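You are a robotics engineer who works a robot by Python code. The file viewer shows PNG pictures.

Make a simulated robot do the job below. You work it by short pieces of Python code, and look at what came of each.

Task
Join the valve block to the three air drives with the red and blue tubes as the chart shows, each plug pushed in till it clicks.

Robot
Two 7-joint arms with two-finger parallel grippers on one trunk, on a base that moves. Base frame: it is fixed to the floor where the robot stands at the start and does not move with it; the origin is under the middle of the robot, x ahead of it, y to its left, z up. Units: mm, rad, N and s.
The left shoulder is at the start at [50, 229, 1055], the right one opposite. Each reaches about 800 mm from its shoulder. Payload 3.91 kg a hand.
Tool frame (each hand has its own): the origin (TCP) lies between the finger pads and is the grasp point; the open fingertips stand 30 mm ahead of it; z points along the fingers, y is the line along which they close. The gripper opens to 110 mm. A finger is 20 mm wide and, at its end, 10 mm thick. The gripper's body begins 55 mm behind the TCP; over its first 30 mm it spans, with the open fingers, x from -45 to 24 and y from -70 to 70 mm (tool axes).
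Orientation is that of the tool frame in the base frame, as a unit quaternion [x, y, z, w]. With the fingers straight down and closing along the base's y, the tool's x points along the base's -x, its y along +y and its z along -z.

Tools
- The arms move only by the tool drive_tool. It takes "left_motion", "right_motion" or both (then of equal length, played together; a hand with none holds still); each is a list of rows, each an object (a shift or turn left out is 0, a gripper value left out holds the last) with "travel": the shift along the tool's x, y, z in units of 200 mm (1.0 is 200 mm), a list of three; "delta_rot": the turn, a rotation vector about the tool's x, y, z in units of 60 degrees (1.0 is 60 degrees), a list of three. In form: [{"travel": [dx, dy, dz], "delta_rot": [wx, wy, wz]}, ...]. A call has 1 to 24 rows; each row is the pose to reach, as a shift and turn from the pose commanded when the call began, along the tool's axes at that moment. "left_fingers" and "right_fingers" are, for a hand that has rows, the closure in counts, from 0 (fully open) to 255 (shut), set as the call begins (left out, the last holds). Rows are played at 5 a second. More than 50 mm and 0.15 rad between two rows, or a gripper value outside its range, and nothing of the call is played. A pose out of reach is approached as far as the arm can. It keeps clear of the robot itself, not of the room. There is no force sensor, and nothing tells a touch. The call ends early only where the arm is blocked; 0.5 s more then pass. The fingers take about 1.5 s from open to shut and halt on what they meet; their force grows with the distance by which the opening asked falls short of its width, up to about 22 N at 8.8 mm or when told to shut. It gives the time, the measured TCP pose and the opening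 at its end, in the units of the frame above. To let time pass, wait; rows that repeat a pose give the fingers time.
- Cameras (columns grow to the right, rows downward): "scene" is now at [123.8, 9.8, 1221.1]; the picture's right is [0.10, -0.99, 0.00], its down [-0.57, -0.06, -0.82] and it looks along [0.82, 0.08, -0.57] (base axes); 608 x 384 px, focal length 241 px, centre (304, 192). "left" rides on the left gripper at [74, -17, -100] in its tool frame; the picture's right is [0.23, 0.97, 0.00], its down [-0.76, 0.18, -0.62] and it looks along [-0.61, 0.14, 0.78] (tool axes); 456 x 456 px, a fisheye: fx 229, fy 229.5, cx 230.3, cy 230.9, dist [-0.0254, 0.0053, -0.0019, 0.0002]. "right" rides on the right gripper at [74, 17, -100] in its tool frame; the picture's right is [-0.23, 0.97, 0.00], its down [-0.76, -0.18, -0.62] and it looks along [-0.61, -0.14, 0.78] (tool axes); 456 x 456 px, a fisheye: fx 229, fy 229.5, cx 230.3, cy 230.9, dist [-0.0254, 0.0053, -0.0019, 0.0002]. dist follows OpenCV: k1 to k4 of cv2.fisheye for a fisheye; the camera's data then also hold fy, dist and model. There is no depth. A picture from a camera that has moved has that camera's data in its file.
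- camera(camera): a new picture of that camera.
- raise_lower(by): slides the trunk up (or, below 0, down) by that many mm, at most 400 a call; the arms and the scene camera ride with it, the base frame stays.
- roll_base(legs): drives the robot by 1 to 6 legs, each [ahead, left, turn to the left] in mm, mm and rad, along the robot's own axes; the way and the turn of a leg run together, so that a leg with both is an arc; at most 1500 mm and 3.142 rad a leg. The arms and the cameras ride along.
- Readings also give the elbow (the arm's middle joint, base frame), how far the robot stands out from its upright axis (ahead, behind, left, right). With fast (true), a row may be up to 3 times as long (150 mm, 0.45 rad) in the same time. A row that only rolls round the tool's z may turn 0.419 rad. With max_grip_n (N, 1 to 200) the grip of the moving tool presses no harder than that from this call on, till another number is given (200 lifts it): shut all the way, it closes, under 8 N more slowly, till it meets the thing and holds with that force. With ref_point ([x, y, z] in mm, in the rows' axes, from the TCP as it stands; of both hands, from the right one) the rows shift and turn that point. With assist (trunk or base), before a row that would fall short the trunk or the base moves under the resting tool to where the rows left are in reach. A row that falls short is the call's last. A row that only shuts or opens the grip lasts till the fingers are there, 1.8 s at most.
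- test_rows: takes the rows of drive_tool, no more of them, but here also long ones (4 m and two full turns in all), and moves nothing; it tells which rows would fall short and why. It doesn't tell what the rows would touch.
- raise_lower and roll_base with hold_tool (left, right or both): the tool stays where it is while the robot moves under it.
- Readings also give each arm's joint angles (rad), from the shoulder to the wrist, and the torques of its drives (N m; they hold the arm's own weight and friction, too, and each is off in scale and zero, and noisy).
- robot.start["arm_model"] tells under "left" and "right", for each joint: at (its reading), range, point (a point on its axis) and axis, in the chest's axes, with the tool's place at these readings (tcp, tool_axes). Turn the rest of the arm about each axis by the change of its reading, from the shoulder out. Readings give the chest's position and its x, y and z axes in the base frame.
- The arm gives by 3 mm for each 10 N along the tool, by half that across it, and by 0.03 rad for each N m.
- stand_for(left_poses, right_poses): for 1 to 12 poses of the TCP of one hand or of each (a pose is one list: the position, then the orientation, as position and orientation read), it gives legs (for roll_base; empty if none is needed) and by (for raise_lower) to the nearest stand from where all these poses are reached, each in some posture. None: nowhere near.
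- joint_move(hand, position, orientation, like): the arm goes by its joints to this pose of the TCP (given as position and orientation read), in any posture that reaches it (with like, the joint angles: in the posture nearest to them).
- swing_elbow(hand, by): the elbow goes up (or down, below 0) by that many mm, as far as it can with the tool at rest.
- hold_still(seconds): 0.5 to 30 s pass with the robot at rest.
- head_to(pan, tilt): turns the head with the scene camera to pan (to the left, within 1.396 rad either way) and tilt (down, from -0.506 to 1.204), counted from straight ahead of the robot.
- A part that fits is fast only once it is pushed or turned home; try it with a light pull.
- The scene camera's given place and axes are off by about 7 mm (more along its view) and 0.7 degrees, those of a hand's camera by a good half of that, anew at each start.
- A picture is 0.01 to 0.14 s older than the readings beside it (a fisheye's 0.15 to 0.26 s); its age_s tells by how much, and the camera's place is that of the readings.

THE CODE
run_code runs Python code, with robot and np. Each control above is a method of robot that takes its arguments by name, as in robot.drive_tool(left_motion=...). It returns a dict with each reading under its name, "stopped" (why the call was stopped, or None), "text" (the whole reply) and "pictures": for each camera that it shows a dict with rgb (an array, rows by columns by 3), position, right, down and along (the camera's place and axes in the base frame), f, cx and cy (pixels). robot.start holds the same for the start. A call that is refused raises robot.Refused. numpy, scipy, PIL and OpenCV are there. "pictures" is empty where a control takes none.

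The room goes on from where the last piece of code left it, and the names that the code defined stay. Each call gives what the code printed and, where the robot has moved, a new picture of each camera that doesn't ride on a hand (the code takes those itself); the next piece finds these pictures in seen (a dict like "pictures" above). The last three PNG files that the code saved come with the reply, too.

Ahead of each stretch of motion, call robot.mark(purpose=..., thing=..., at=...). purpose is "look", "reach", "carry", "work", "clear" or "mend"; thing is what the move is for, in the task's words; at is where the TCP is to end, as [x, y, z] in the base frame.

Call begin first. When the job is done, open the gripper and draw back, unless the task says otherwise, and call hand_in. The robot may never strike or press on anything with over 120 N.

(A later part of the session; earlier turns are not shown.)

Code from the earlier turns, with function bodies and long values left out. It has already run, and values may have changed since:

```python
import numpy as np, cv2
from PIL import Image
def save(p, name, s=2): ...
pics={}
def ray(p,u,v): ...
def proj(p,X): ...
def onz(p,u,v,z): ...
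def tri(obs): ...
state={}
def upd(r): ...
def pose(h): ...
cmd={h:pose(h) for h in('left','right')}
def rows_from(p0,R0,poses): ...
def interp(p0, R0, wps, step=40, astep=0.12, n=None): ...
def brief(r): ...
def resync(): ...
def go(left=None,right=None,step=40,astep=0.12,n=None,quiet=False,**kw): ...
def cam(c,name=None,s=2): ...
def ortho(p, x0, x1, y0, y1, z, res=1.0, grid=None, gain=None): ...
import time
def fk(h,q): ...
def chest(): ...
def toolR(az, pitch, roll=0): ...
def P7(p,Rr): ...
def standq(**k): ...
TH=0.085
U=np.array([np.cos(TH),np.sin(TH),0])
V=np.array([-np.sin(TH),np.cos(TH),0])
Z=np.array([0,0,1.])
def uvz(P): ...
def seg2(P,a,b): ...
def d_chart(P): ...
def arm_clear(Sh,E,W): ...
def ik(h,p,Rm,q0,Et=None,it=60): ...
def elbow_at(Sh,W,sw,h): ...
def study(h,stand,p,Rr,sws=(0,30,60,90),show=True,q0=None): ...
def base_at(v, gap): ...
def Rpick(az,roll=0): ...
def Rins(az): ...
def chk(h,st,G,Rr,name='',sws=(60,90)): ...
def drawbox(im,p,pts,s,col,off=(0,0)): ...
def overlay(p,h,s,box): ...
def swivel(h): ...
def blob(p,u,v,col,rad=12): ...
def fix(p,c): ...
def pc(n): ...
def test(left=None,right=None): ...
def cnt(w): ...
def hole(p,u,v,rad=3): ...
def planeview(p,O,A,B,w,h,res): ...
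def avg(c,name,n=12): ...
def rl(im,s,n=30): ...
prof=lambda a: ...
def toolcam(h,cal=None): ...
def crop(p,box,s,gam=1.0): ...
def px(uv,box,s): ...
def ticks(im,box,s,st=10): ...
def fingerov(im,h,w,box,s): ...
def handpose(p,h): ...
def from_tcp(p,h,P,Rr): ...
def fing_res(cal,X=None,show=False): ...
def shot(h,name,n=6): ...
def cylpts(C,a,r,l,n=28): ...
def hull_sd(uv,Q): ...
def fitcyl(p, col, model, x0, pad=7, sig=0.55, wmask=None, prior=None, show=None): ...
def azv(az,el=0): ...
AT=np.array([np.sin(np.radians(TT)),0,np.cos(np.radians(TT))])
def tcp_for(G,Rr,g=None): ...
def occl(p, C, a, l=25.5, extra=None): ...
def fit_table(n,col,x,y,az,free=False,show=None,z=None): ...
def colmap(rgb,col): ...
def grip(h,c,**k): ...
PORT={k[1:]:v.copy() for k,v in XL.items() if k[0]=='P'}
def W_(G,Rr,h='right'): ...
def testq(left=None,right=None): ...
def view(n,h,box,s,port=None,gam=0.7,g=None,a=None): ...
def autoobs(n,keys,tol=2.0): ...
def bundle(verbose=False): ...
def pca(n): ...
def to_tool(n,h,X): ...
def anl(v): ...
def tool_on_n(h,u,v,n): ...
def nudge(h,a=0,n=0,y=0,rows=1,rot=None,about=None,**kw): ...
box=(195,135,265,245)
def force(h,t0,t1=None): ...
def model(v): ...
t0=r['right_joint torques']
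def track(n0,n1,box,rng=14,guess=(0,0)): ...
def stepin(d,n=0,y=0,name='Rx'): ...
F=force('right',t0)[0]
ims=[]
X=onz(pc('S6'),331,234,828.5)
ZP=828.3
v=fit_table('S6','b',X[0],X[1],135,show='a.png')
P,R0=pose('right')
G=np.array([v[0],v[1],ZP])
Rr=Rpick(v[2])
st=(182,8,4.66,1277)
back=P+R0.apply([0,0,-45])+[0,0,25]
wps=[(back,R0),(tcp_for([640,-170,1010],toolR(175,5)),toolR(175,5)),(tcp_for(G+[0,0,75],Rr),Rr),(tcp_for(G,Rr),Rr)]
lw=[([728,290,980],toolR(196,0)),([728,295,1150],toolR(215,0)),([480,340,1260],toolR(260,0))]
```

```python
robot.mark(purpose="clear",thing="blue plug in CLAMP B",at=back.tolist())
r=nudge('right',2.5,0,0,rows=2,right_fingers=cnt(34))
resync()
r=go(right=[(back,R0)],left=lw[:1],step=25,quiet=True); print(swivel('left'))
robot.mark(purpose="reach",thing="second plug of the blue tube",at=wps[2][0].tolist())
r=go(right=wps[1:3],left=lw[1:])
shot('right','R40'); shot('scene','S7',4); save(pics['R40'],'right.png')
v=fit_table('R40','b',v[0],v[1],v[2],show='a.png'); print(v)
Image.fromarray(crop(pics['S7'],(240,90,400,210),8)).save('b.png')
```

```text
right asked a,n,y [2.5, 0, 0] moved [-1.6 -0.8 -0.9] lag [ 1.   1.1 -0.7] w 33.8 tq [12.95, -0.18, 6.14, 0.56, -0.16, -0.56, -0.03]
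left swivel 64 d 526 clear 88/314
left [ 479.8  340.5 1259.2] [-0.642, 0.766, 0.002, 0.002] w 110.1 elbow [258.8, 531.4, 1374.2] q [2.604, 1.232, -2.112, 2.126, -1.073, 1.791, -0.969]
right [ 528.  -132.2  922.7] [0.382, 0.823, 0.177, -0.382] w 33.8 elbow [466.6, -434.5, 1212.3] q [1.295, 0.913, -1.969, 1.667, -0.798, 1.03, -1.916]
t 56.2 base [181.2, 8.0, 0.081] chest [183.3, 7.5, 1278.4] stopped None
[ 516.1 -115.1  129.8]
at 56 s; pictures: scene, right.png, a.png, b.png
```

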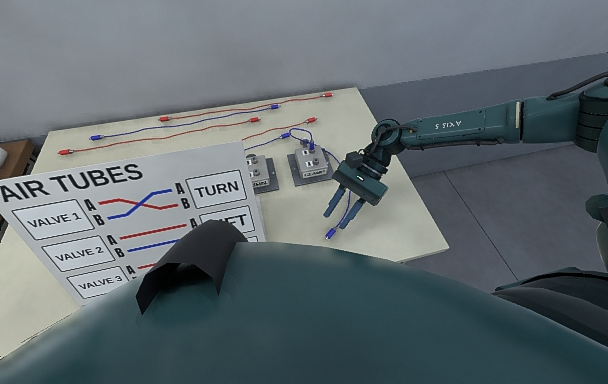

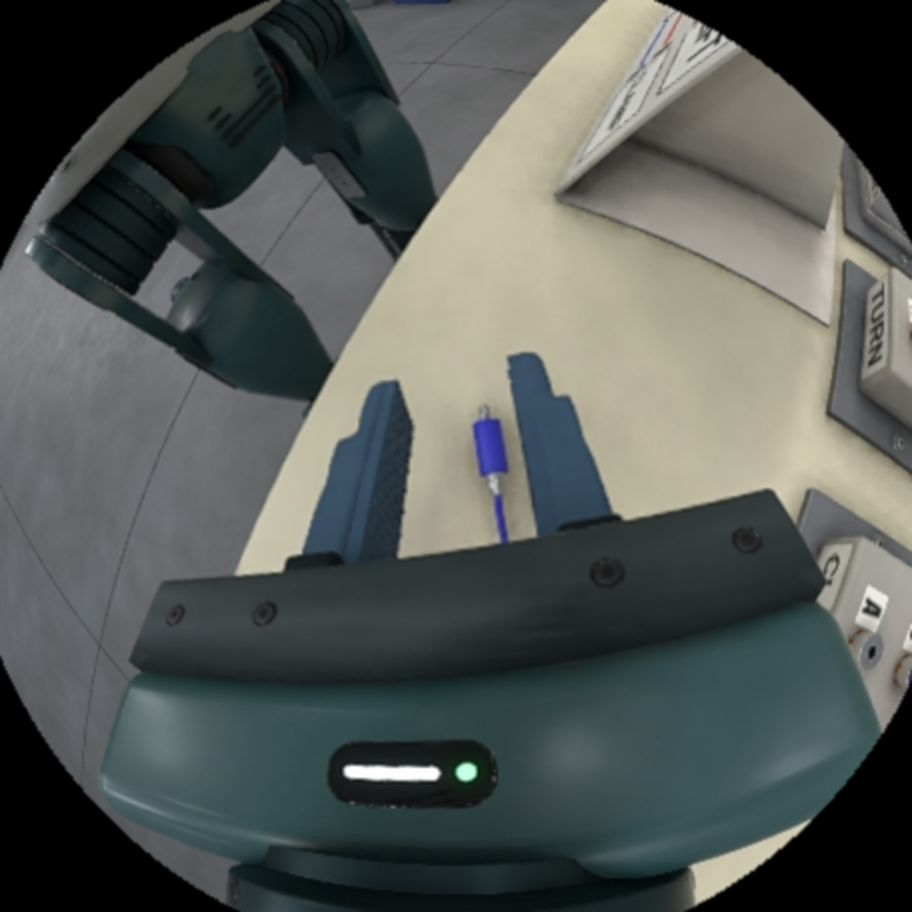

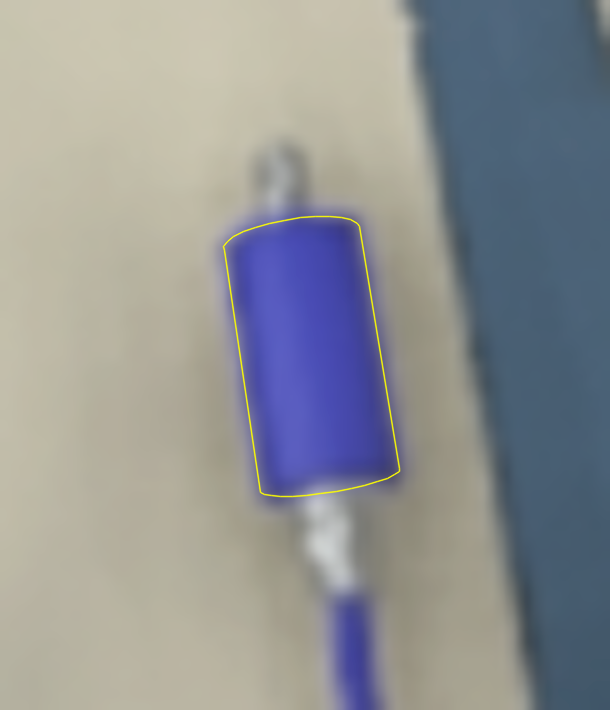

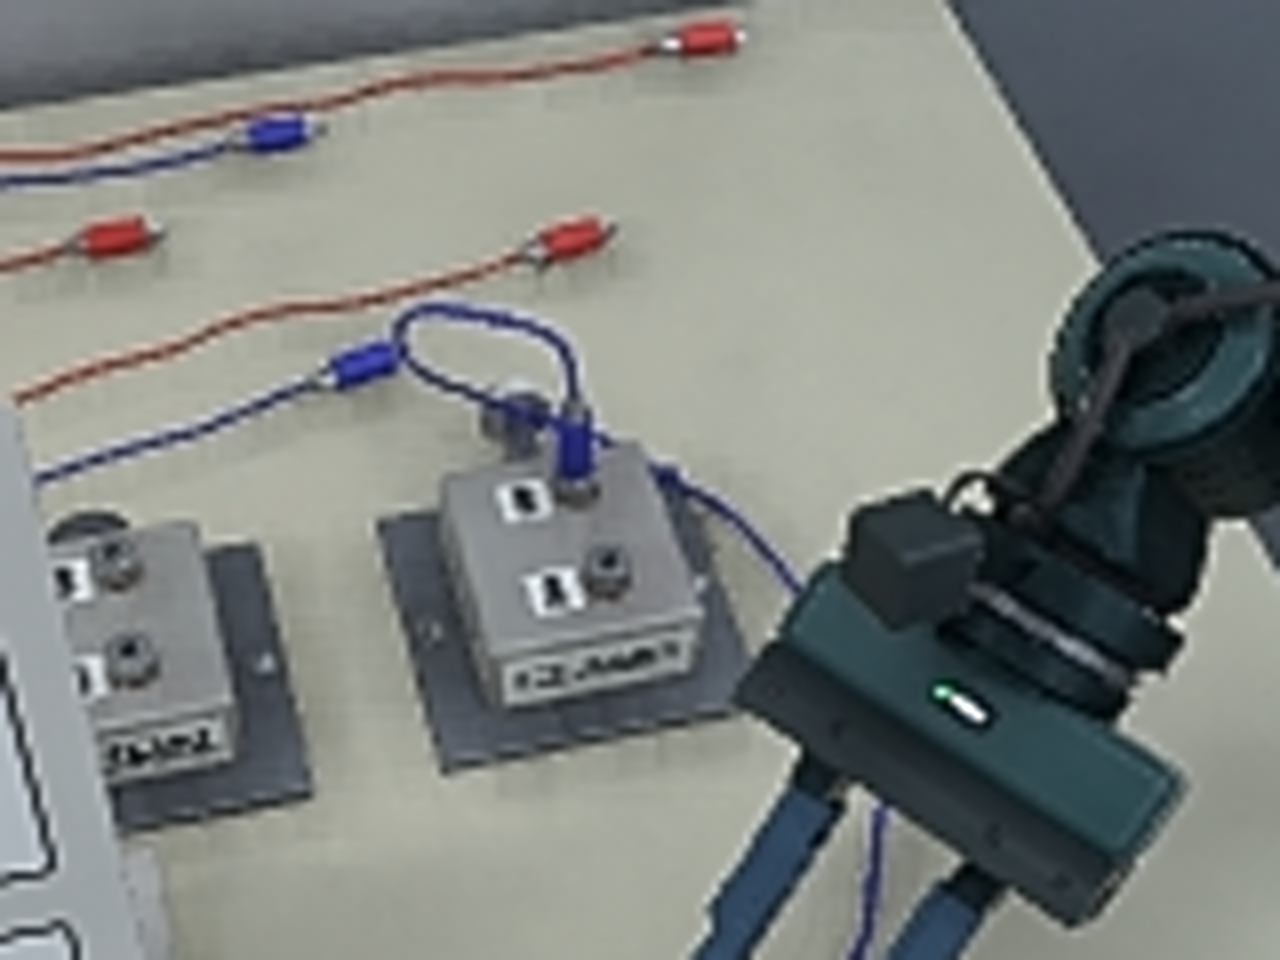

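```python
def pick(h,v,name,dz=-2.2,col='b'):
    resync(); G=np.array([v[0],v[1],ZP+dz]); Rr=Rpick(v[2]); tgt=tcp_for(G,Rr)
    r=go(**{h:[(tgt+[0,0,12],Rr),(tgt,Rr)]},step=22,quiet=True); print('lag',tgt-pose(h)[0],swivel(h),r[h+'_joint angles'])
    shot(h,name+'a'); w=fit_table(name+'a',col,*v); P,R1=pose(h); print('plug in tool before',anl(R1.inv().apply([w[0],w[1],ZP]-P)),'skew',w[2]-np.degrees(np.arctan2(*R1.apply(AT)[1::-1])))
    r=grip(h,255); shot(h,name+'b')
    box=(180,150,280,270); Image.fromarray(np.concatenate([crop(pics[n],box,7,0.8) for n in(name+'a',name+'b')],1)).save('a.png')
p=pc('R40'); c,C=chest()
for uv in((15,124),(50,165),(85,172),(110,187),(152,200),(70,75),(140,65)):
    o,d=ray(p,*uv); print(uv,[ (C.T@(o+d*((c+C[:,0]*f-o)@C[:,0])/(d@C[:,0])-c)+[0,0,c[2]]).round(0).tolist() for f in(0,50)])
robot.mark(purpose="reach",thing="second plug of the blue tube",at=tcp_for([v[0],v[1],ZP],Rpick(v[2])).tolist())
pick('right',v,'R41')
```

```text
(15, 124) [[-0.0, -168.0, 944.0], [50.0, -169.0, 957.0]]
(50, 165) [[0.0, -193.0, 846.0], [50.0, -192.0, 873.0]]
(85, 172) [[-0.0, -174.0, 766.0], [50.0, -175.0, 804.0]]
(110, 187) [[0.0, -176.0, 682.0], [50.0, -176.0, 732.0]]
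(152, 200) [[-0.0, -151.0, 510.0], [50.0, -155.0, 583.0]]
(70, 75) [[-0.0, -61.0, 912.0], [50.0, -77.0, 929.0]]
(140, 65) [[0.0, 54.0, 808.0], [50.0, 22.0, 841.0]]
lag [-3.2  1.4 -1.3] right swivel 70 d 486 clear 254/113 [1.108, 0.789, -1.934, 1.433, -0.777, 1.004, -2.065]
plug in tool before [ 17.7 -19.6  -1.7] skew 0.6731666896751847
right width 12.9 [532.1, -131.8, 847.9] None
at 58 s; pictures: scene, a.png
```

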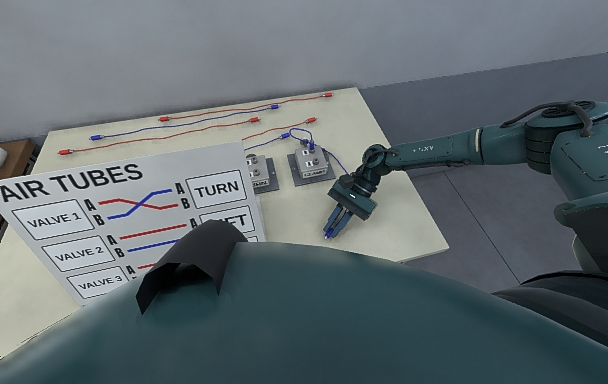

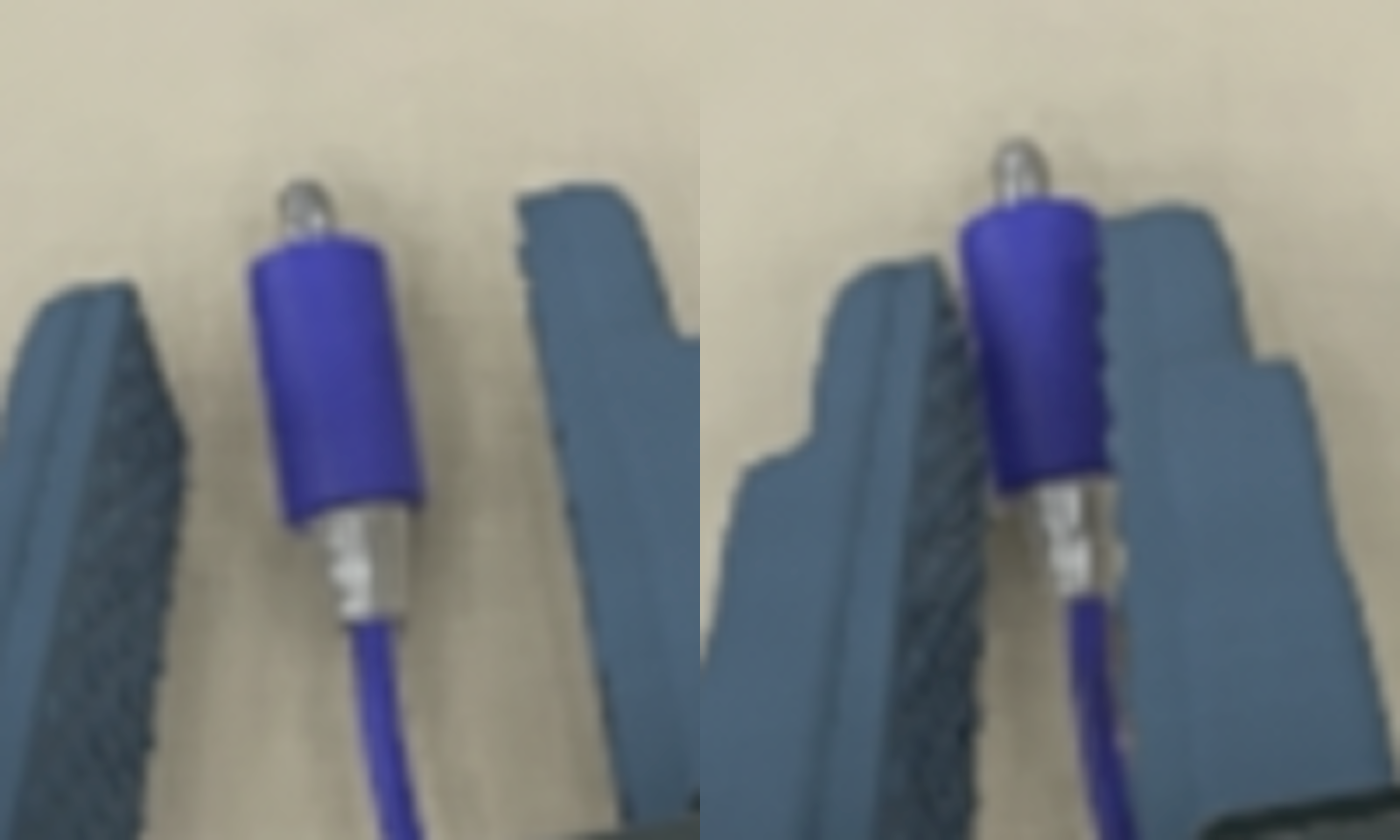

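```python
for n,pts in(('R40',[(304,0),(215,107),(166,182),(120,280)]),('R4',[(247,74),(275,174)])):
    print(n,[uvz(onz(pc(n),*uv,821)).round(0).tolist() for uv in pts])
time.sleep(0.5); shot('right','R41c'); print(track('R41b','R41c',(60,60,160,140)), robot.camera(camera='right')['text'][:200])
def base_at(v,gap): 
    P=(398-gap)*U+v*V; return P[0],P[1]
for v_,hd in((40,50),(60,50),(60,60)):
    st=(*base_at(v_,205),hd,1250); print('---',np.round(st))
    for k,az in(('3B',-45),('1B',-45),('1A',-45)):
        print(k,end=' '); study('right',st,tcp_for(PORT[k]+[0,0,12],Rins(az)),Rins(az),(60,75))
```

```text
R40 [[406.0, 383.0, 821.0], [404.0, -36.0, 821.0], [400.0, -151.0, 821.0], [402.0, -277.0, 821.0]]
R4 [[401.0, -437.0, 821.0], [401.0, -322.0, 821.0]]
[0. 0.] taken
--- [ 189.   56.   50. 1250.]
3B d=508
    sw60 clr 117/198 q [1.5, 1.1, -2.2, 1.3, -0.5, 0.9, 1.3]
    sw75 clr 110/198 q [1.2, 1.1, -1.7, 1.3, -0.8, 1.0, 1.5]
1B d=544
    sw60 clr 91/198 q [1.5, 0.8, -2.1, 1.1, -0.5, 0.9, 1.4]
    sw75 clr 76/198 q [1.3, 0.8, -1.8, 1.1, -0.8, 1.0, 1.5]
1A d=508
    sw60 clr 86/198 q [1.5, 0.8, -2.2, 1.3, -0.5, 0.8, 1.5]
    sw75 clr 72/198 q [1.3, 0.9, -1.8, 1.3, -0.8, 0.9, 1.7]
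--- [ 187.   76.   50. 1250.]
3B d=503
    sw60 clr 114/198 q [1.5, 1.1, -2.2, 1.3, -0.6, 0.9, 1.3]
    sw75 clr 107/198 q [1.1, 1.2, -1.6, 1.3, -0.8, 1.1, 1.4]
1B d=536
    sw60 clr 93/198 q [1.5, 0.8, -2.1, 1.1, -0.5, 0.9, 1.4]
    sw75 clr 77/198 q [1.3, 0.9, -1.8, 1.1, -0.8, 1.0, 1.5]
1A d=499
    sw60 clr 87/198 q [1.5, 0.9, -2.2, 1.4, -0.5, 0.8, 1.5]
    sw75 clr 71/198 q [1.3, 1.0, -1.8, 1.4, -0.8, 0.9, 1.6]
--- [ 187.   76.   60. 1250.]
3B d=481
    sw60 clr 118/198 q [1.5, 1.4, -2.2, 1.5, -0.6, 0.9, 1.3]
    sw75 clr 109/198 q [0.3, 1.4, -0.8, 1.5, -0.9, 1.0, 1.4]
1B d=506
    sw60 clr 107/198 q [1.5, 1.1, -2.2, 1.3, -0.5, 0.9, 1.4]
    sw75 clr 89/198 q [1.1, 1.2, -1.6, 1.3, -0.8, 1.0, 1.6]
1A d=469
    sw60 clr 97/198 q [1.6, 1.2, -2.2, 1.5, -0.6, 0.7, 1.5]
    sw75 clr 79/198 q [1.1, 1.2, -1.6, 1.5, -0.9, 0.8, 1.7]
at 58 s; pictures: none, as the robot has not moved
```

```python
def base_at(v,gap): 
    P=(401-gap)*U+v*V; return P[0],P[1]
resync(); P,R0=cmd['right']
Rh=toolR(15,-5); Gh=[700,-215,1190]
wps=[(P+[0,0,50],R0),W_([600,-200,1060],toolR(75,20)),W_(Gh,Rh)]
print(testq(right=wps))
stR=(*base_at(40,207),53,1278)
study('right',(182,8,4.66,1277),*W_(Gh,Rh),(60,90)); study('right',stR,*W_(Gh,Rh),(60,90,110))
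robot.mark(purpose="carry",thing="second blue plug to valve 3 B",at=wps[-1][0].tolist())
r=go(right=wps)
save(shot('scene','S8',3),'scene.png')
```

```text
every row is in reach
d=488
    sw60 clr 388/407 q [2.3, 0.6, -2.3, 1.4, -1.0, 1.5, 0.4]
    sw90 clr 388/407 q [1.9, 0.8, -1.6, 1.4, -1.3, 1.9, 0.5]
d=382
    sw60 clr 255/408 q [0.8, 2.6, -1.1, 1.9, -1.0, 1.5, 0.1] ERR 12/9
    sw90 clr 255/408 q [1.3, 2.4, -1.1, 1.9, -1.3, 1.8, 0.3]
    sw110 clr 255/400 q [1.7, 2.3, -1.1, 1.9, -1.4, 2.0, 0.3] ERR 34/1
left [ 479.5  340.2 1259.3] [-0.642, 0.766, 0.001, 0.003] w 110.1 elbow [262.5, 533.8, 1374.4] q [2.602, 1.236, -2.114, 2.131, -1.077, 1.787, -0.969]
right [ 700.8 -212.6 1217.9] [0.991, 0.13, -0.043, 0.007] w 13.0 elbow [477.7, -386.9, 1411.6] q [2.169, 0.71, -2.087, 1.456, -1.086, 1.611, 0.442]
t 62.7 base [181.2, 8.0, 0.081] chest [183.5, 7.6, 1279.6] stopped None
at 63 s; pictures: scene, scene.png
```

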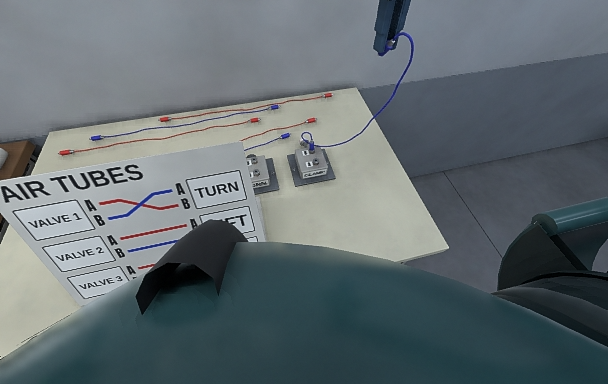

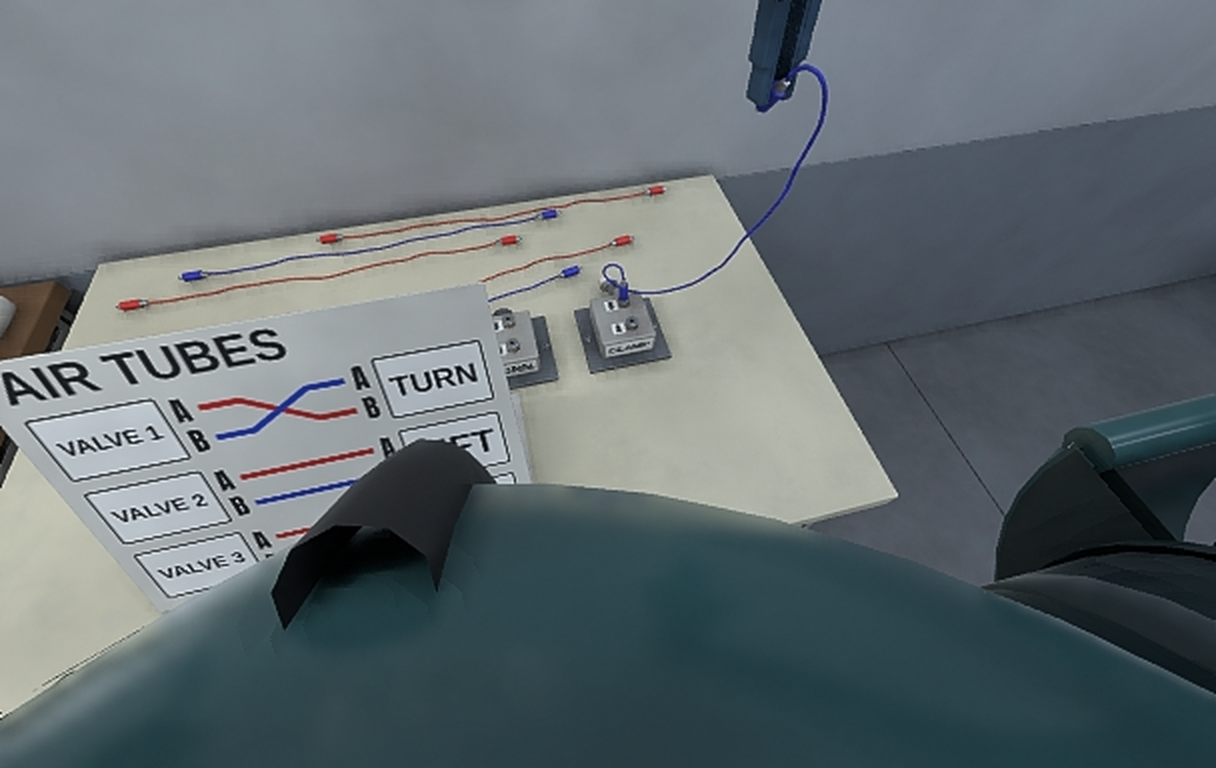

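```python
def leg_to(x,y,hd):
    x0,y0,h0=state['robot x, y, heading']; th=np.radians(hd)-h0; m=h0+th/2; s=np.sinc(th/2/np.pi)
    dx,dy=x-x0,y-y0
    return [float((dx*np.cos(m)+dy*np.sin(m))/s),float((-dx*np.sin(m)+dy*np.cos(m))/s),float(th)]
resync()
wps=[W_([730,-340,1070],toolR(-90,-18))]
print(testq(right=wps),stR,leg_to(*stR[:3]))
robot.mark(purpose="carry",thing="second blue plug to valve 3 B",at=[816,223,1095])
r=go(right=wps); print(swivel('right'))
r=upd(robot.roll_base(legs=[leg_to(*stR[:3])])); brief(r); resync(); print(swivel('right'),uvz([*r['robot x, y, heading'][:2],0]))
r=upd(robot.head_to(pan=-0.85,tilt=0.8))
save(shot('scene','S9',3),'scene.png'); save(shot('right','R42'),'right.png')
```

```text
every row is in reach (np.float64(189.9036895413477), np.float64(56.325737443760325), 53, 1278) [31.85910786235637, 39.30026439085691, 0.8440245035569947]
left [ 479.6  340.1 1259.3] [-0.642, 0.766, 0.001, 0.003] w 110.1 elbow [262.5, 533.8, 1374.4] q [2.602, 1.236, -2.114, 2.131, -1.079, 1.787, -0.969]
right [ 731.3 -351.3 1097. ] [0.7, -0.697, -0.112, -0.111] w 13.0 elbow [442.0, -459.9, 1332.5] q [1.943, 1.021, -2.176, 1.251, -0.974, 1.309, 1.717]
t 66.3 base [181.2, 8.0, 0.081] chest [183.6, 7.5, 1279.8] stopped None
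right swivel 71 d 517 clear 445/410
left [ 381.4  428.9 1258.4] [0.746, -0.666, -0.001, -0.003] w 110.1 elbow [117.7, 548.7, 1377.2] q [2.602, 1.236, -2.114, 2.131, -1.079, 1.787, -0.969]
right [ 817.6 -164.8 1097.8] [0.791, -0.591, -0.126, -0.095] w 13.0 elbow [568.8, -351.3, 1336.4] q [1.944, 1.021, -2.176, 1.255, -0.976, 1.307, 1.723]
t 71.4 base [191.5, 24.8, 0.368] chest [190.0, 25.0, 1279.8] stopped stopped in leg 1: the robot was blocked (the scanner: something stands in the base's way); the commanded pose is now the measured one
right swivel 70 d 517 clear 352/410 [192.9   8.5   0. ]
at 73 s; pictures: scene, scene.png, right.png
```

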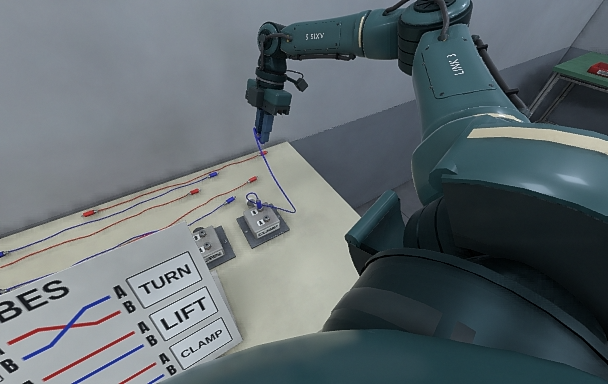

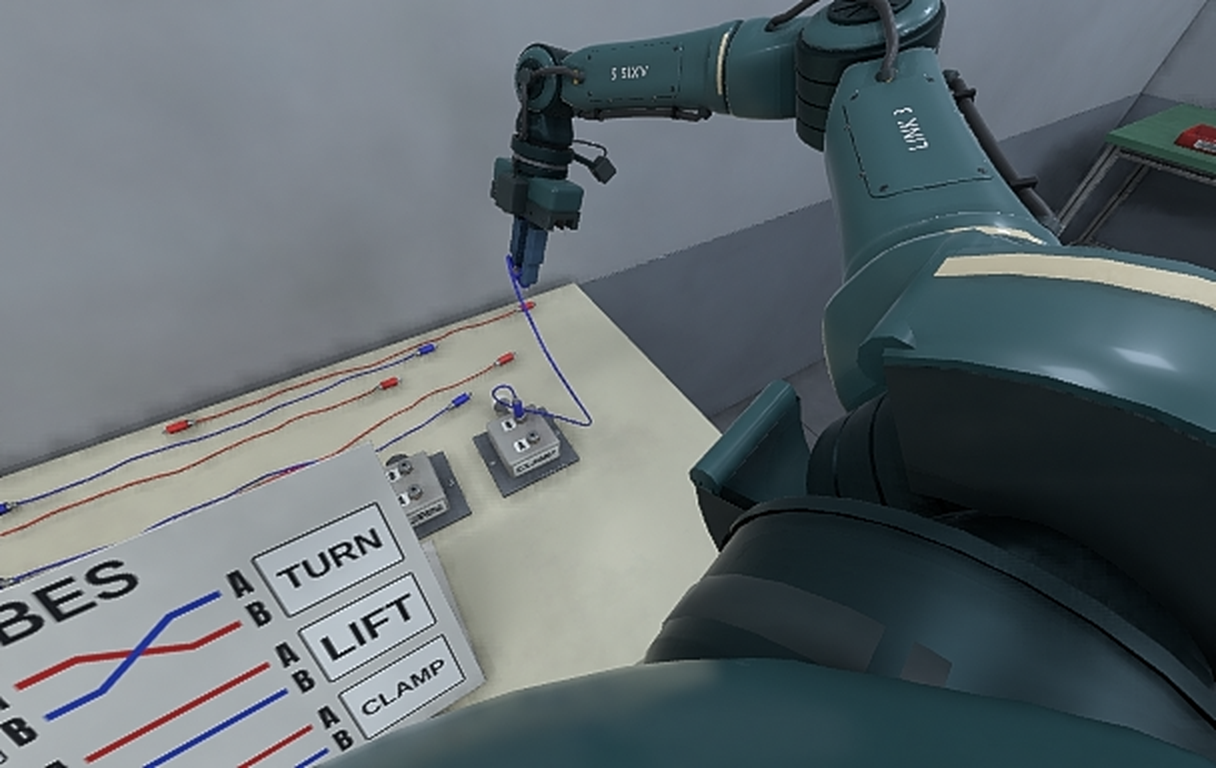

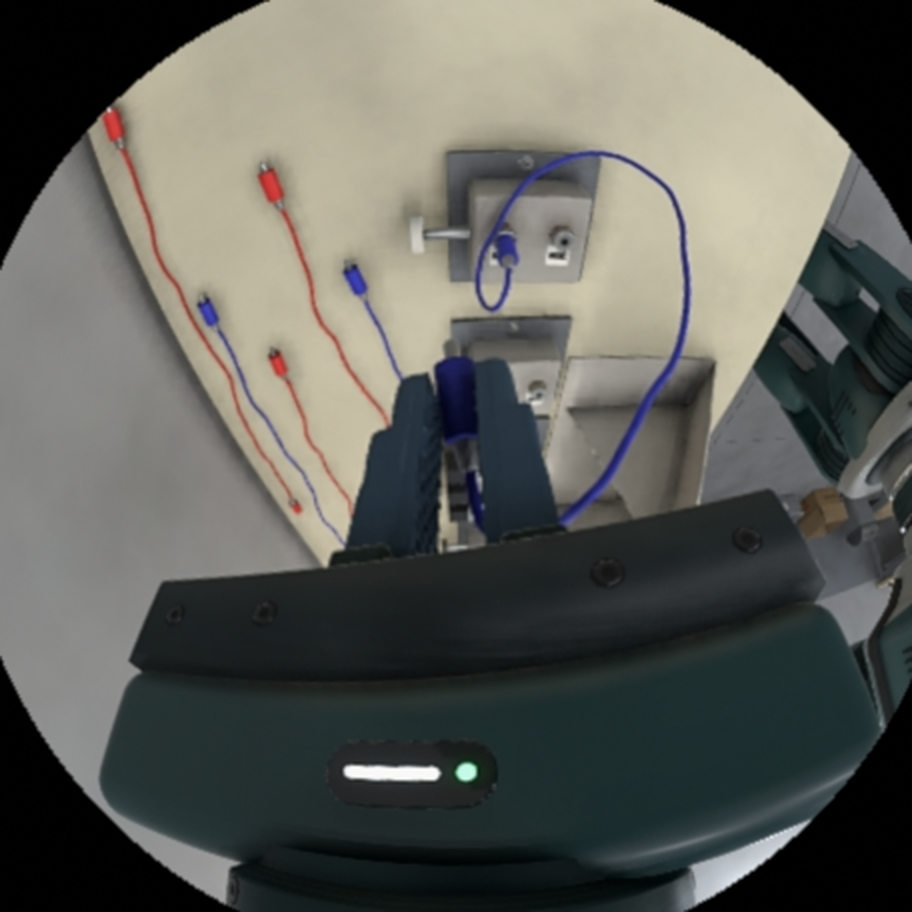

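```python
print(onz(pc('R42'),412,255,0),onz(pc('R42'),412,255,300))
def standq(**k):
    r=robot.stand_for(**k)
    if r.get('legs') is None: return 'None'
    x,y,h=state['robot x, y, heading']
    for a,l,t in r['legs']:
        x+=a*np.cos(h)-l*np.sin(h); y+=a*np.sin(h)+l*np.cos(h); h+=t
    q=uvz([x,y,0])
    return f"base {x:.0f},{y:.0f} v {q[1]:.0f} relhd {np.degrees(h-TH):.0f} chest {state['chest position'][2]+r['by']:.0f} gap {401-q[0]:.0f}"
for y in(-100,250,550):
  for x in(880,920,960,990,1020,1050):
    for h in('right','left'):
        print(h,x,y,standq(**{h+'_poses':[P7([x,y,900],toolR(0,0))]}),end=' | ')
    print()
```

```text
[-2859.4  2406.2     0. ] [-1912.6  1720.6   300. ]
right 880 -100 base 192,25 v 8 relhd 46 chest 1080 gap 208 | left 880 -100 base 192,25 v 8 relhd -74 chest 1080 gap 208 | 
right 920 -100 base 192,25 v 8 relhd 46 chest 1080 gap 208 | left 920 -100 base 628,-691 v -742 relhd 16 chest 1080 gap -166 | 
right 960 -100 base 192,25 v 8 relhd 46 chest 1080 gap 208 | left 960 -100 base 795,-707 v -772 relhd 16 chest 1280 gap -331 | 
right 990 -100 base 628,-691 v -742 relhd 106 chest 1080 gap -166 | left 990 -100 base 795,-707 v -772 relhd 16 chest 1280 gap -331 | 
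right 1020 -100 base 795,-707 v -772 relhd 106 chest 1180 gap -331 | left 1020 -100 base 795,-707 v -772 relhd 16 chest 1180 gap -331 | 
right 1050 -100 base 795,-707 v -772 relhd 106 chest 1180 gap -331 | left 1050 -100 base 795,-707 v -772 relhd 16 chest 1180 gap -331 | 
right 880 250 base 192,25 v 8 relhd 76 chest 1080 gap 208 | left 880 250 base 192,25 v 8 relhd -44 chest 1080 gap 208 | 
right 920 250 base 181,262 v 245 relhd 76 chest 1080 gap 199 | left 920 250 base 192,25 v 8 relhd -44 chest 1080 gap 208 | 
right 960 250 base 181,262 v 245 relhd 76 chest 1080 gap 199 | left 960 250 base 192,25 v 8 relhd -74 chest 1080 gap 208 | 
right 990 250 base 181,262 v 245 relhd 76 chest 1080 gap 199 | left 990 250 None | 
right 1020 250 None | left 1020 250 None | 
right 1050 250 None | left 1050 250 None | 
right 880 550 base 181,262 v 245 relhd 76 chest 1080 gap 199 | left 880 550 base 154,332 v 317 relhd -44 chest 1080 gap 220 | 
right 920 550 base 181,262 v 245 relhd 76 chest 1080 gap 199 | left 920 550 base 154,332 v 317 relhd -74 chest 1080 gap 220 | 
right 960 550 None | left 960 550 None | 
right 990 550 None | left 990 550 None | 
right 1020 550 None | left 1020 550 None | 
right 1050 550 None | left 1050 550 None |
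at 73 s; pictures: scene
```

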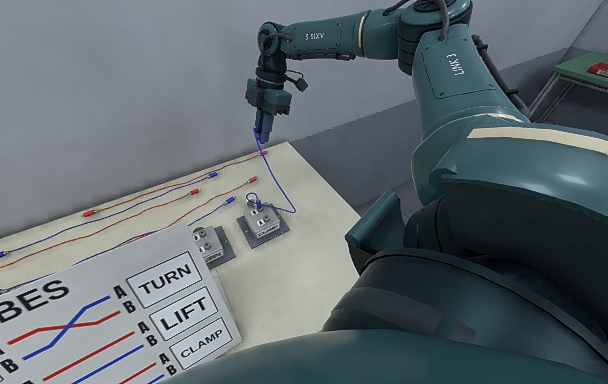

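```python
x,y,h=state['robot x, y, heading']; d=-22*U
leg1=[float(d[0]*np.cos(h)+d[1]*np.sin(h)),float(-d[0]*np.sin(h)+d[1]*np.cos(h)),0]
r=upd(robot.roll_base(legs=[leg1,[0,0,0.33]])); brief(r); resync(); print(swivel('right'),uvz([*r['robot x, y, heading'][:2],0]))
save(shot('scene','S10',3),'scene.png'); save(shot('right','R43'),'right.png')
```

```text
left [ 282.9  454.3 1258. ] [0.804, -0.595, -0.002, -0.002] w 110.1 elbow [-0.2, 522.0, 1378.3] q [2.602, 1.236, -2.114, 2.131, -1.079, 1.787, -0.969]
right [ 820.7  -48.4 1098. ] [0.842, -0.515, -0.134, -0.082] w 12.9 elbow [610.2, -278.0, 1333.9] q [1.944, 1.021, -2.176, 1.255, -0.976, 1.307, 1.723]
t 77.2 base [170.2, 22.1, 0.553] chest [168.8, 22.2, 1280.6] stopped stopped in leg 2: the robot was blocked (the scanner: something stands in the base's way); the commanded pose is now the measured one
right swivel 71 d 518 clear 286/411 [171.5   7.6   0. ]
at 77 s; pictures: scene, scene.png, right.png
```

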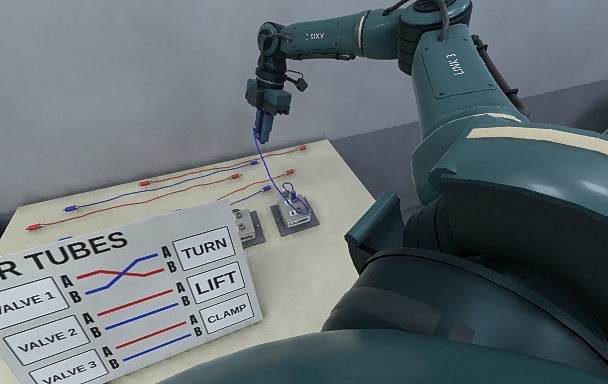

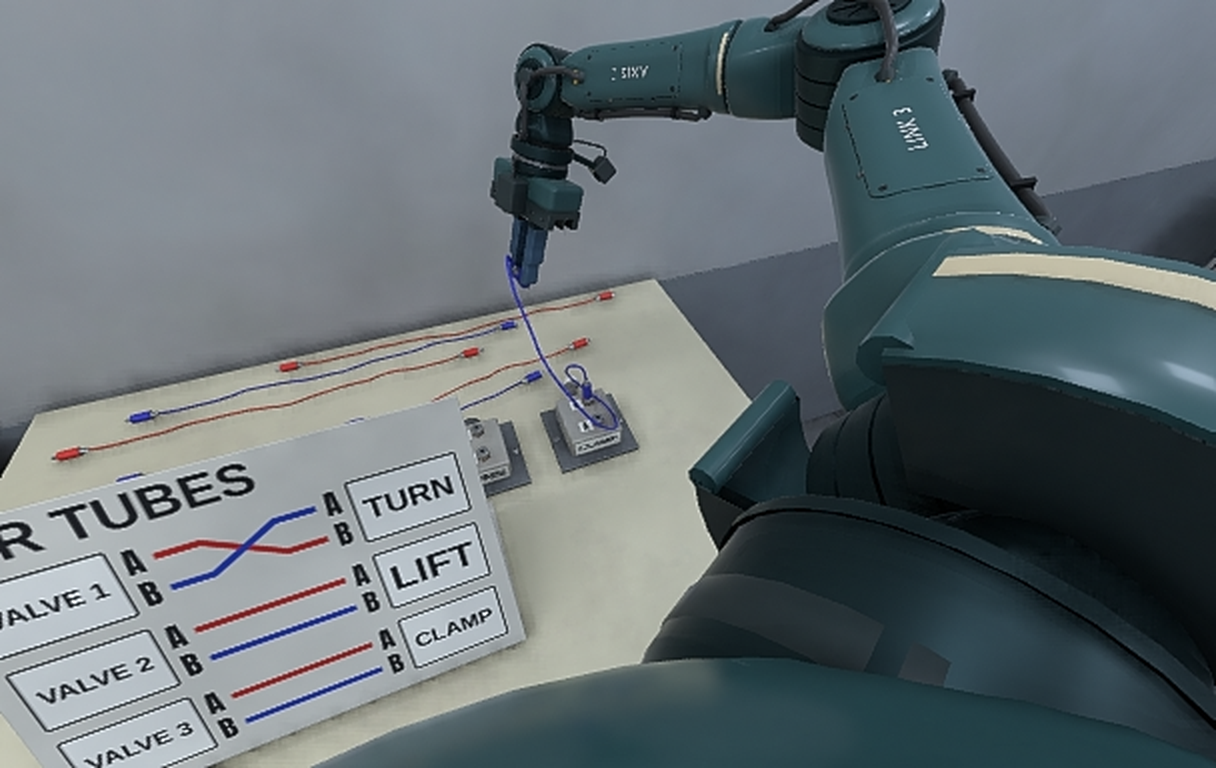

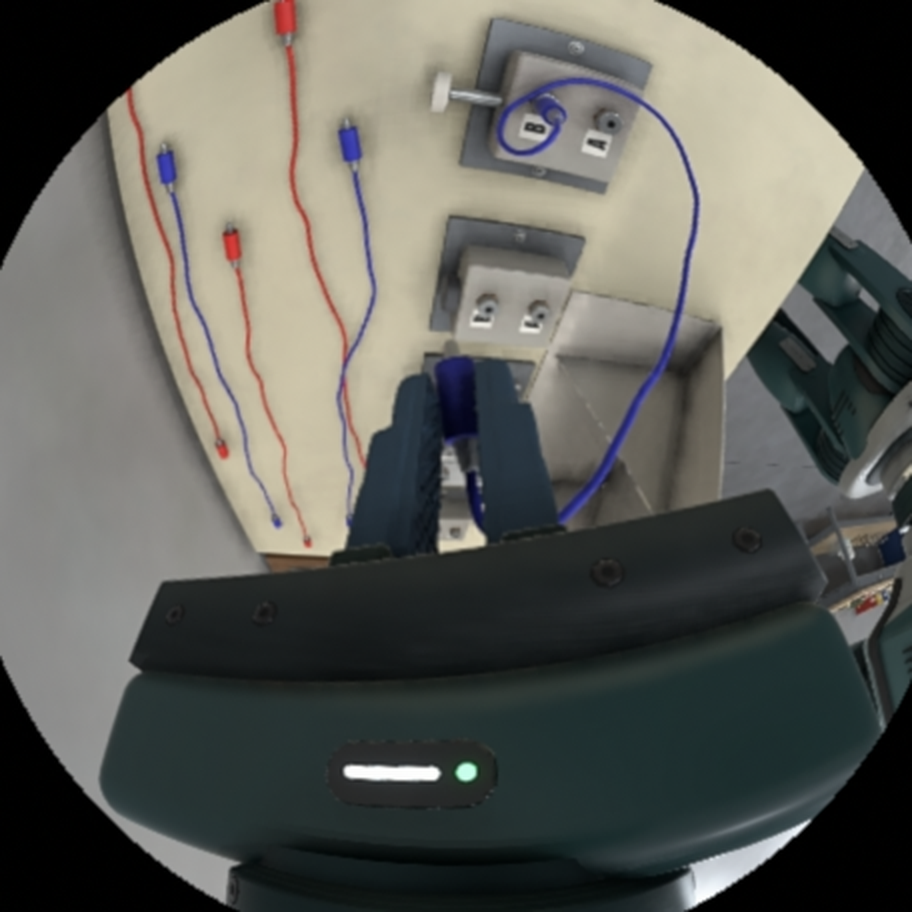

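```python
def stand_now():
    c,C=chest(); return (c[0],c[1],np.degrees(np.arctan2(C[1,0],C[0,0])),c[2])
st=stand_now(); print(st)
for az in(-50,-65,-80,-95):
    print(az,end=' '); study('right',st,*W_(PORT['3B']+[0,0,10],Rins(az)),(55,70,85),q0=state['right_joint angles'])
az=-75
wps=[W_([775,130,1060],toolR(-70,-30)),W_(PORT['3B']+[0,0,100],Rins(az)),W_(PORT['3B']+[0,0,37],Rins(az))]
print(testq(right=wps+[W_(PORT['3B']+[0,0,0],Rins(az))]))
```

```text
(np.float64(168.8), np.float64(22.2), np.float64(31.660425983302357), np.float64(1280.6))
-50 d=597
    sw55 clr 62/198 q [1.3, 0.3, -2.2, 0.6, -0.3, 1.2, 1.2]
    sw70 clr 60/198 q [1.3, 0.4, -1.9, 0.6, -0.6, 1.2, 1.3]
    sw85 clr 57/198 q [1.2, 0.4, -1.6, 0.6, -0.9, 1.2, 1.4]
-65 d=563
    sw55 clr 79/198 q [1.4, 0.5, -2.2, 0.9, -0.3, 0.8, 1.4]
    sw70 clr 78/198 q [1.3, 0.5, -1.9, 0.9, -0.6, 0.8, 1.6]
    sw85 clr 75/198 q [1.2, 0.6, -1.6, 0.9, -0.9, 0.9, 1.7]
-80 d=530
    sw55 clr 70/198 q [1.5, 0.6, -2.3, 1.2, -0.3, 0.5, 1.7]
    sw70 clr 70/198 q [1.3, 0.6, -2.0, 1.2, -0.8, 0.6, 1.9]
    sw85 clr 68/198 q [1.2, 0.7, -1.6, 1.2, -1.1, 0.7, 2.1]
-95 d=499
    sw55 clr 46/198 q [1.5, 0.6, -2.3, 1.4, -0.7, 0.2, 2.2]
    sw70 clr 46/198 q [1.4, 0.7, -2.0, 1.4, -1.2, 0.3, 2.6]
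    sw85 clr 44/198 q [1.1, 0.7, -1.6, 1.4, -1.5, 0.5, 2.7]
every row is in reach
at 77 s; pictures: scene
```

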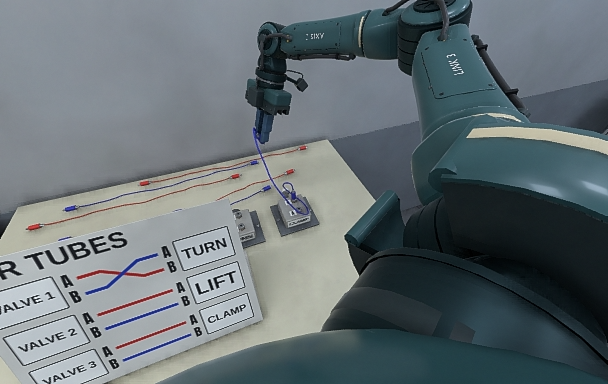

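```python
az=-70
wps=[W_([775,120,1070],toolR(-68,-30))]
robot.mark(purpose="carry",thing="second blue plug to valve 3 B",at=W_(PORT['3B']+[0,0,37],Rins(az))[0].tolist())
r=go(right=wps,step=28); print(swivel('right'))
shot('scene','S11',3); Image.fromarray(crop(pics['S11'],(150,110,350,260),6)).save('a.png'); save(shot('right','R44'),'right.png')
```

```text
left [ 282.9  454.  1258.2] [0.804, -0.595, -0.002, -0.002] w 110.1 elbow [-0.2, 522.0, 1378.3] q [2.602, 1.236, -2.114, 2.131, -1.079, 1.787, -0.969]
right [ 781.3  105.3 1091.4] [0.8, -0.541, -0.214, -0.145] w 12.9 elbow [631.1, -209.2, 1324.3] q [1.805, 0.812, -2.046, 1.285, -0.827, 1.08, 1.963]
t 79.0 base [170.2, 22.1, 0.553] chest [168.8, 21.9, 1280.6] stopped None
right swivel 70 d 513 clear 211/399
at 79 s; pictures: scene, a.png, right.png
```

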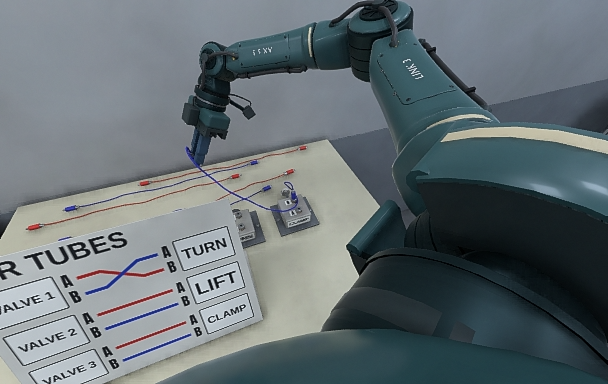

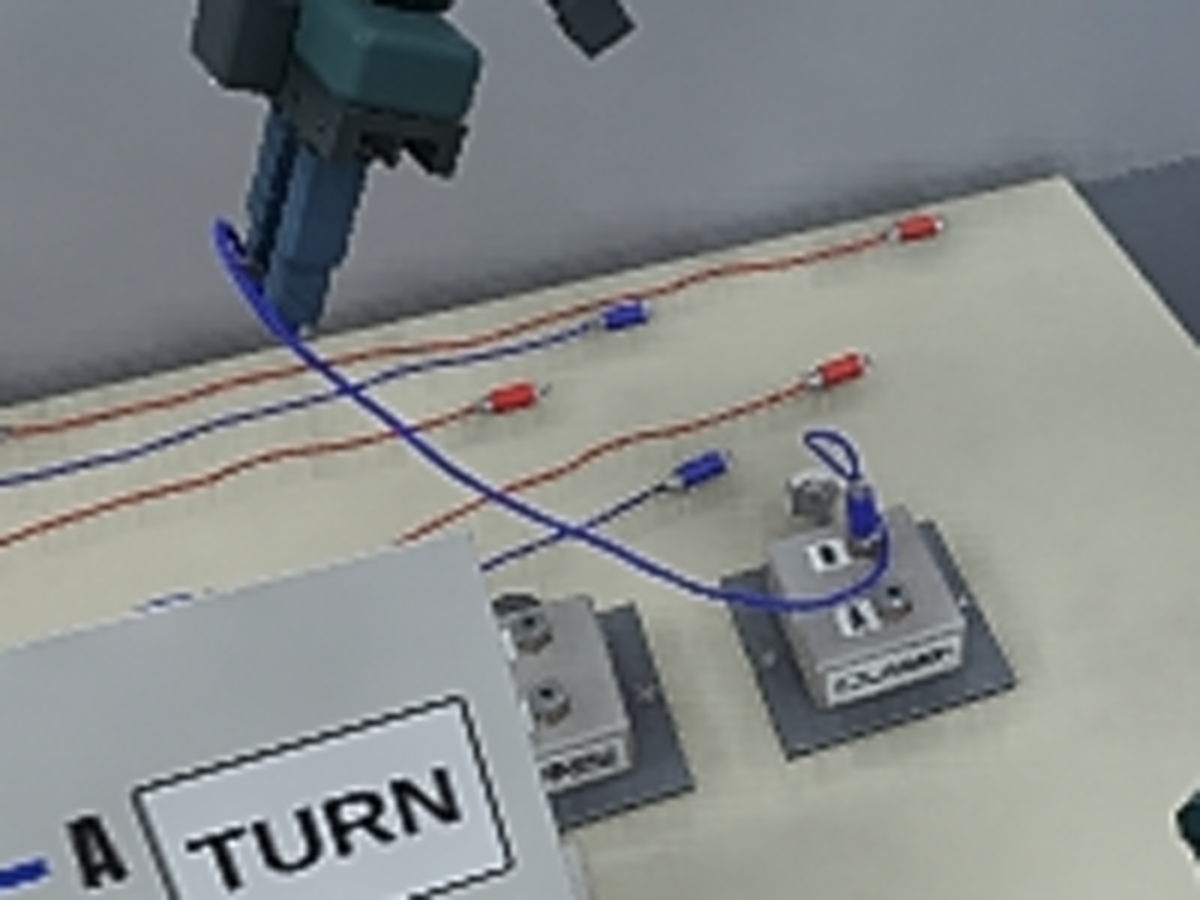

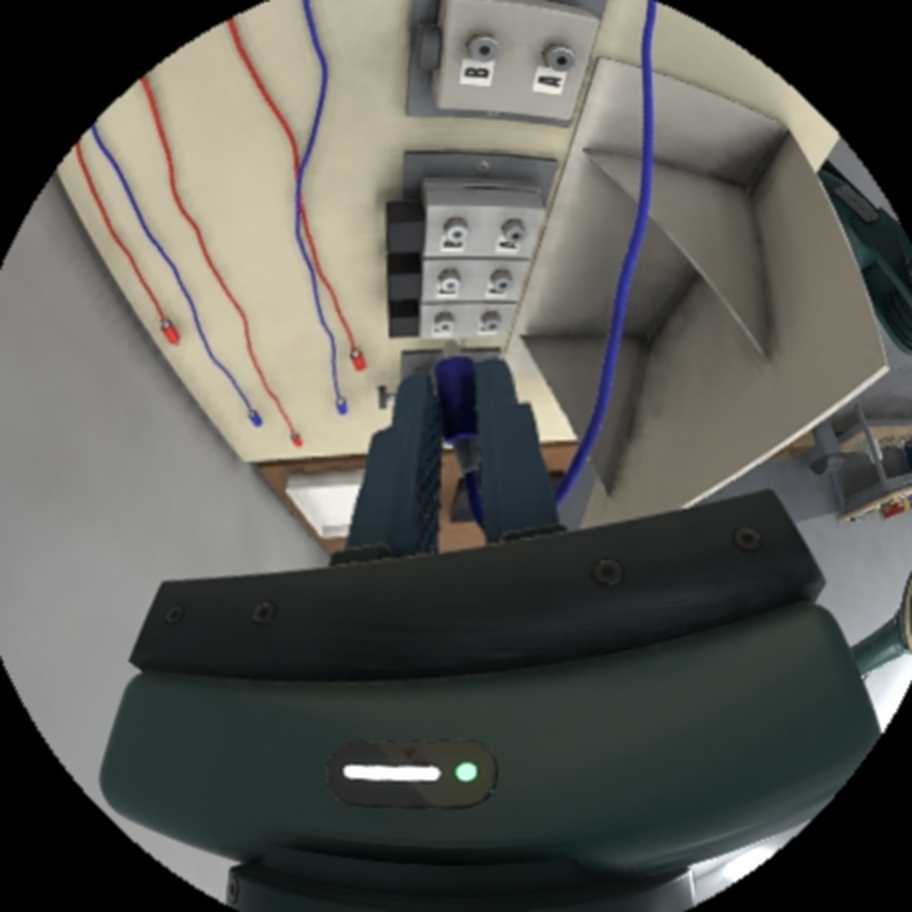

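```python
wps=[W_([790,-20,1290],toolR(-75,0))]
print(testq(right=wps))
robot.mark(purpose="mend",thing="coil in the blue tube at CLAMP B",at=wps[0][0].tolist())
r=go(right=wps,step=32); print(swivel('right'))
time.sleep(0.5)
shot('scene','S12',3); Image.fromarray(crop(pics['S12'],(200,40,380,260),5)).save('a.png'); save(shot('right','R45'),'right.png')
```

```text
every row is in reach
left [ 282.8  454.4 1258. ] [0.804, -0.595, -0.002, -0.002] w 110.1 elbow [-0.2, 522.0, 1378.3] q [2.601, 1.236, -2.115, 2.131, -1.079, 1.785, -0.967]
right [ 789.7  -22.6 1320.8] [0.793, -0.609, 0.0, -0.001] w 12.9 elbow [582.6, -232.8, 1441.5] q [2.389, 0.768, -2.208, 1.203, -1.049, 1.759, 2.159]
t 81.4 base [170.2, 22.1, 0.553] chest [168.7, 22.3, 1280.9] stopped None
right swivel 72 d 527 clear 343/411
at 81 s; pictures: scene, a.png, right.png
```

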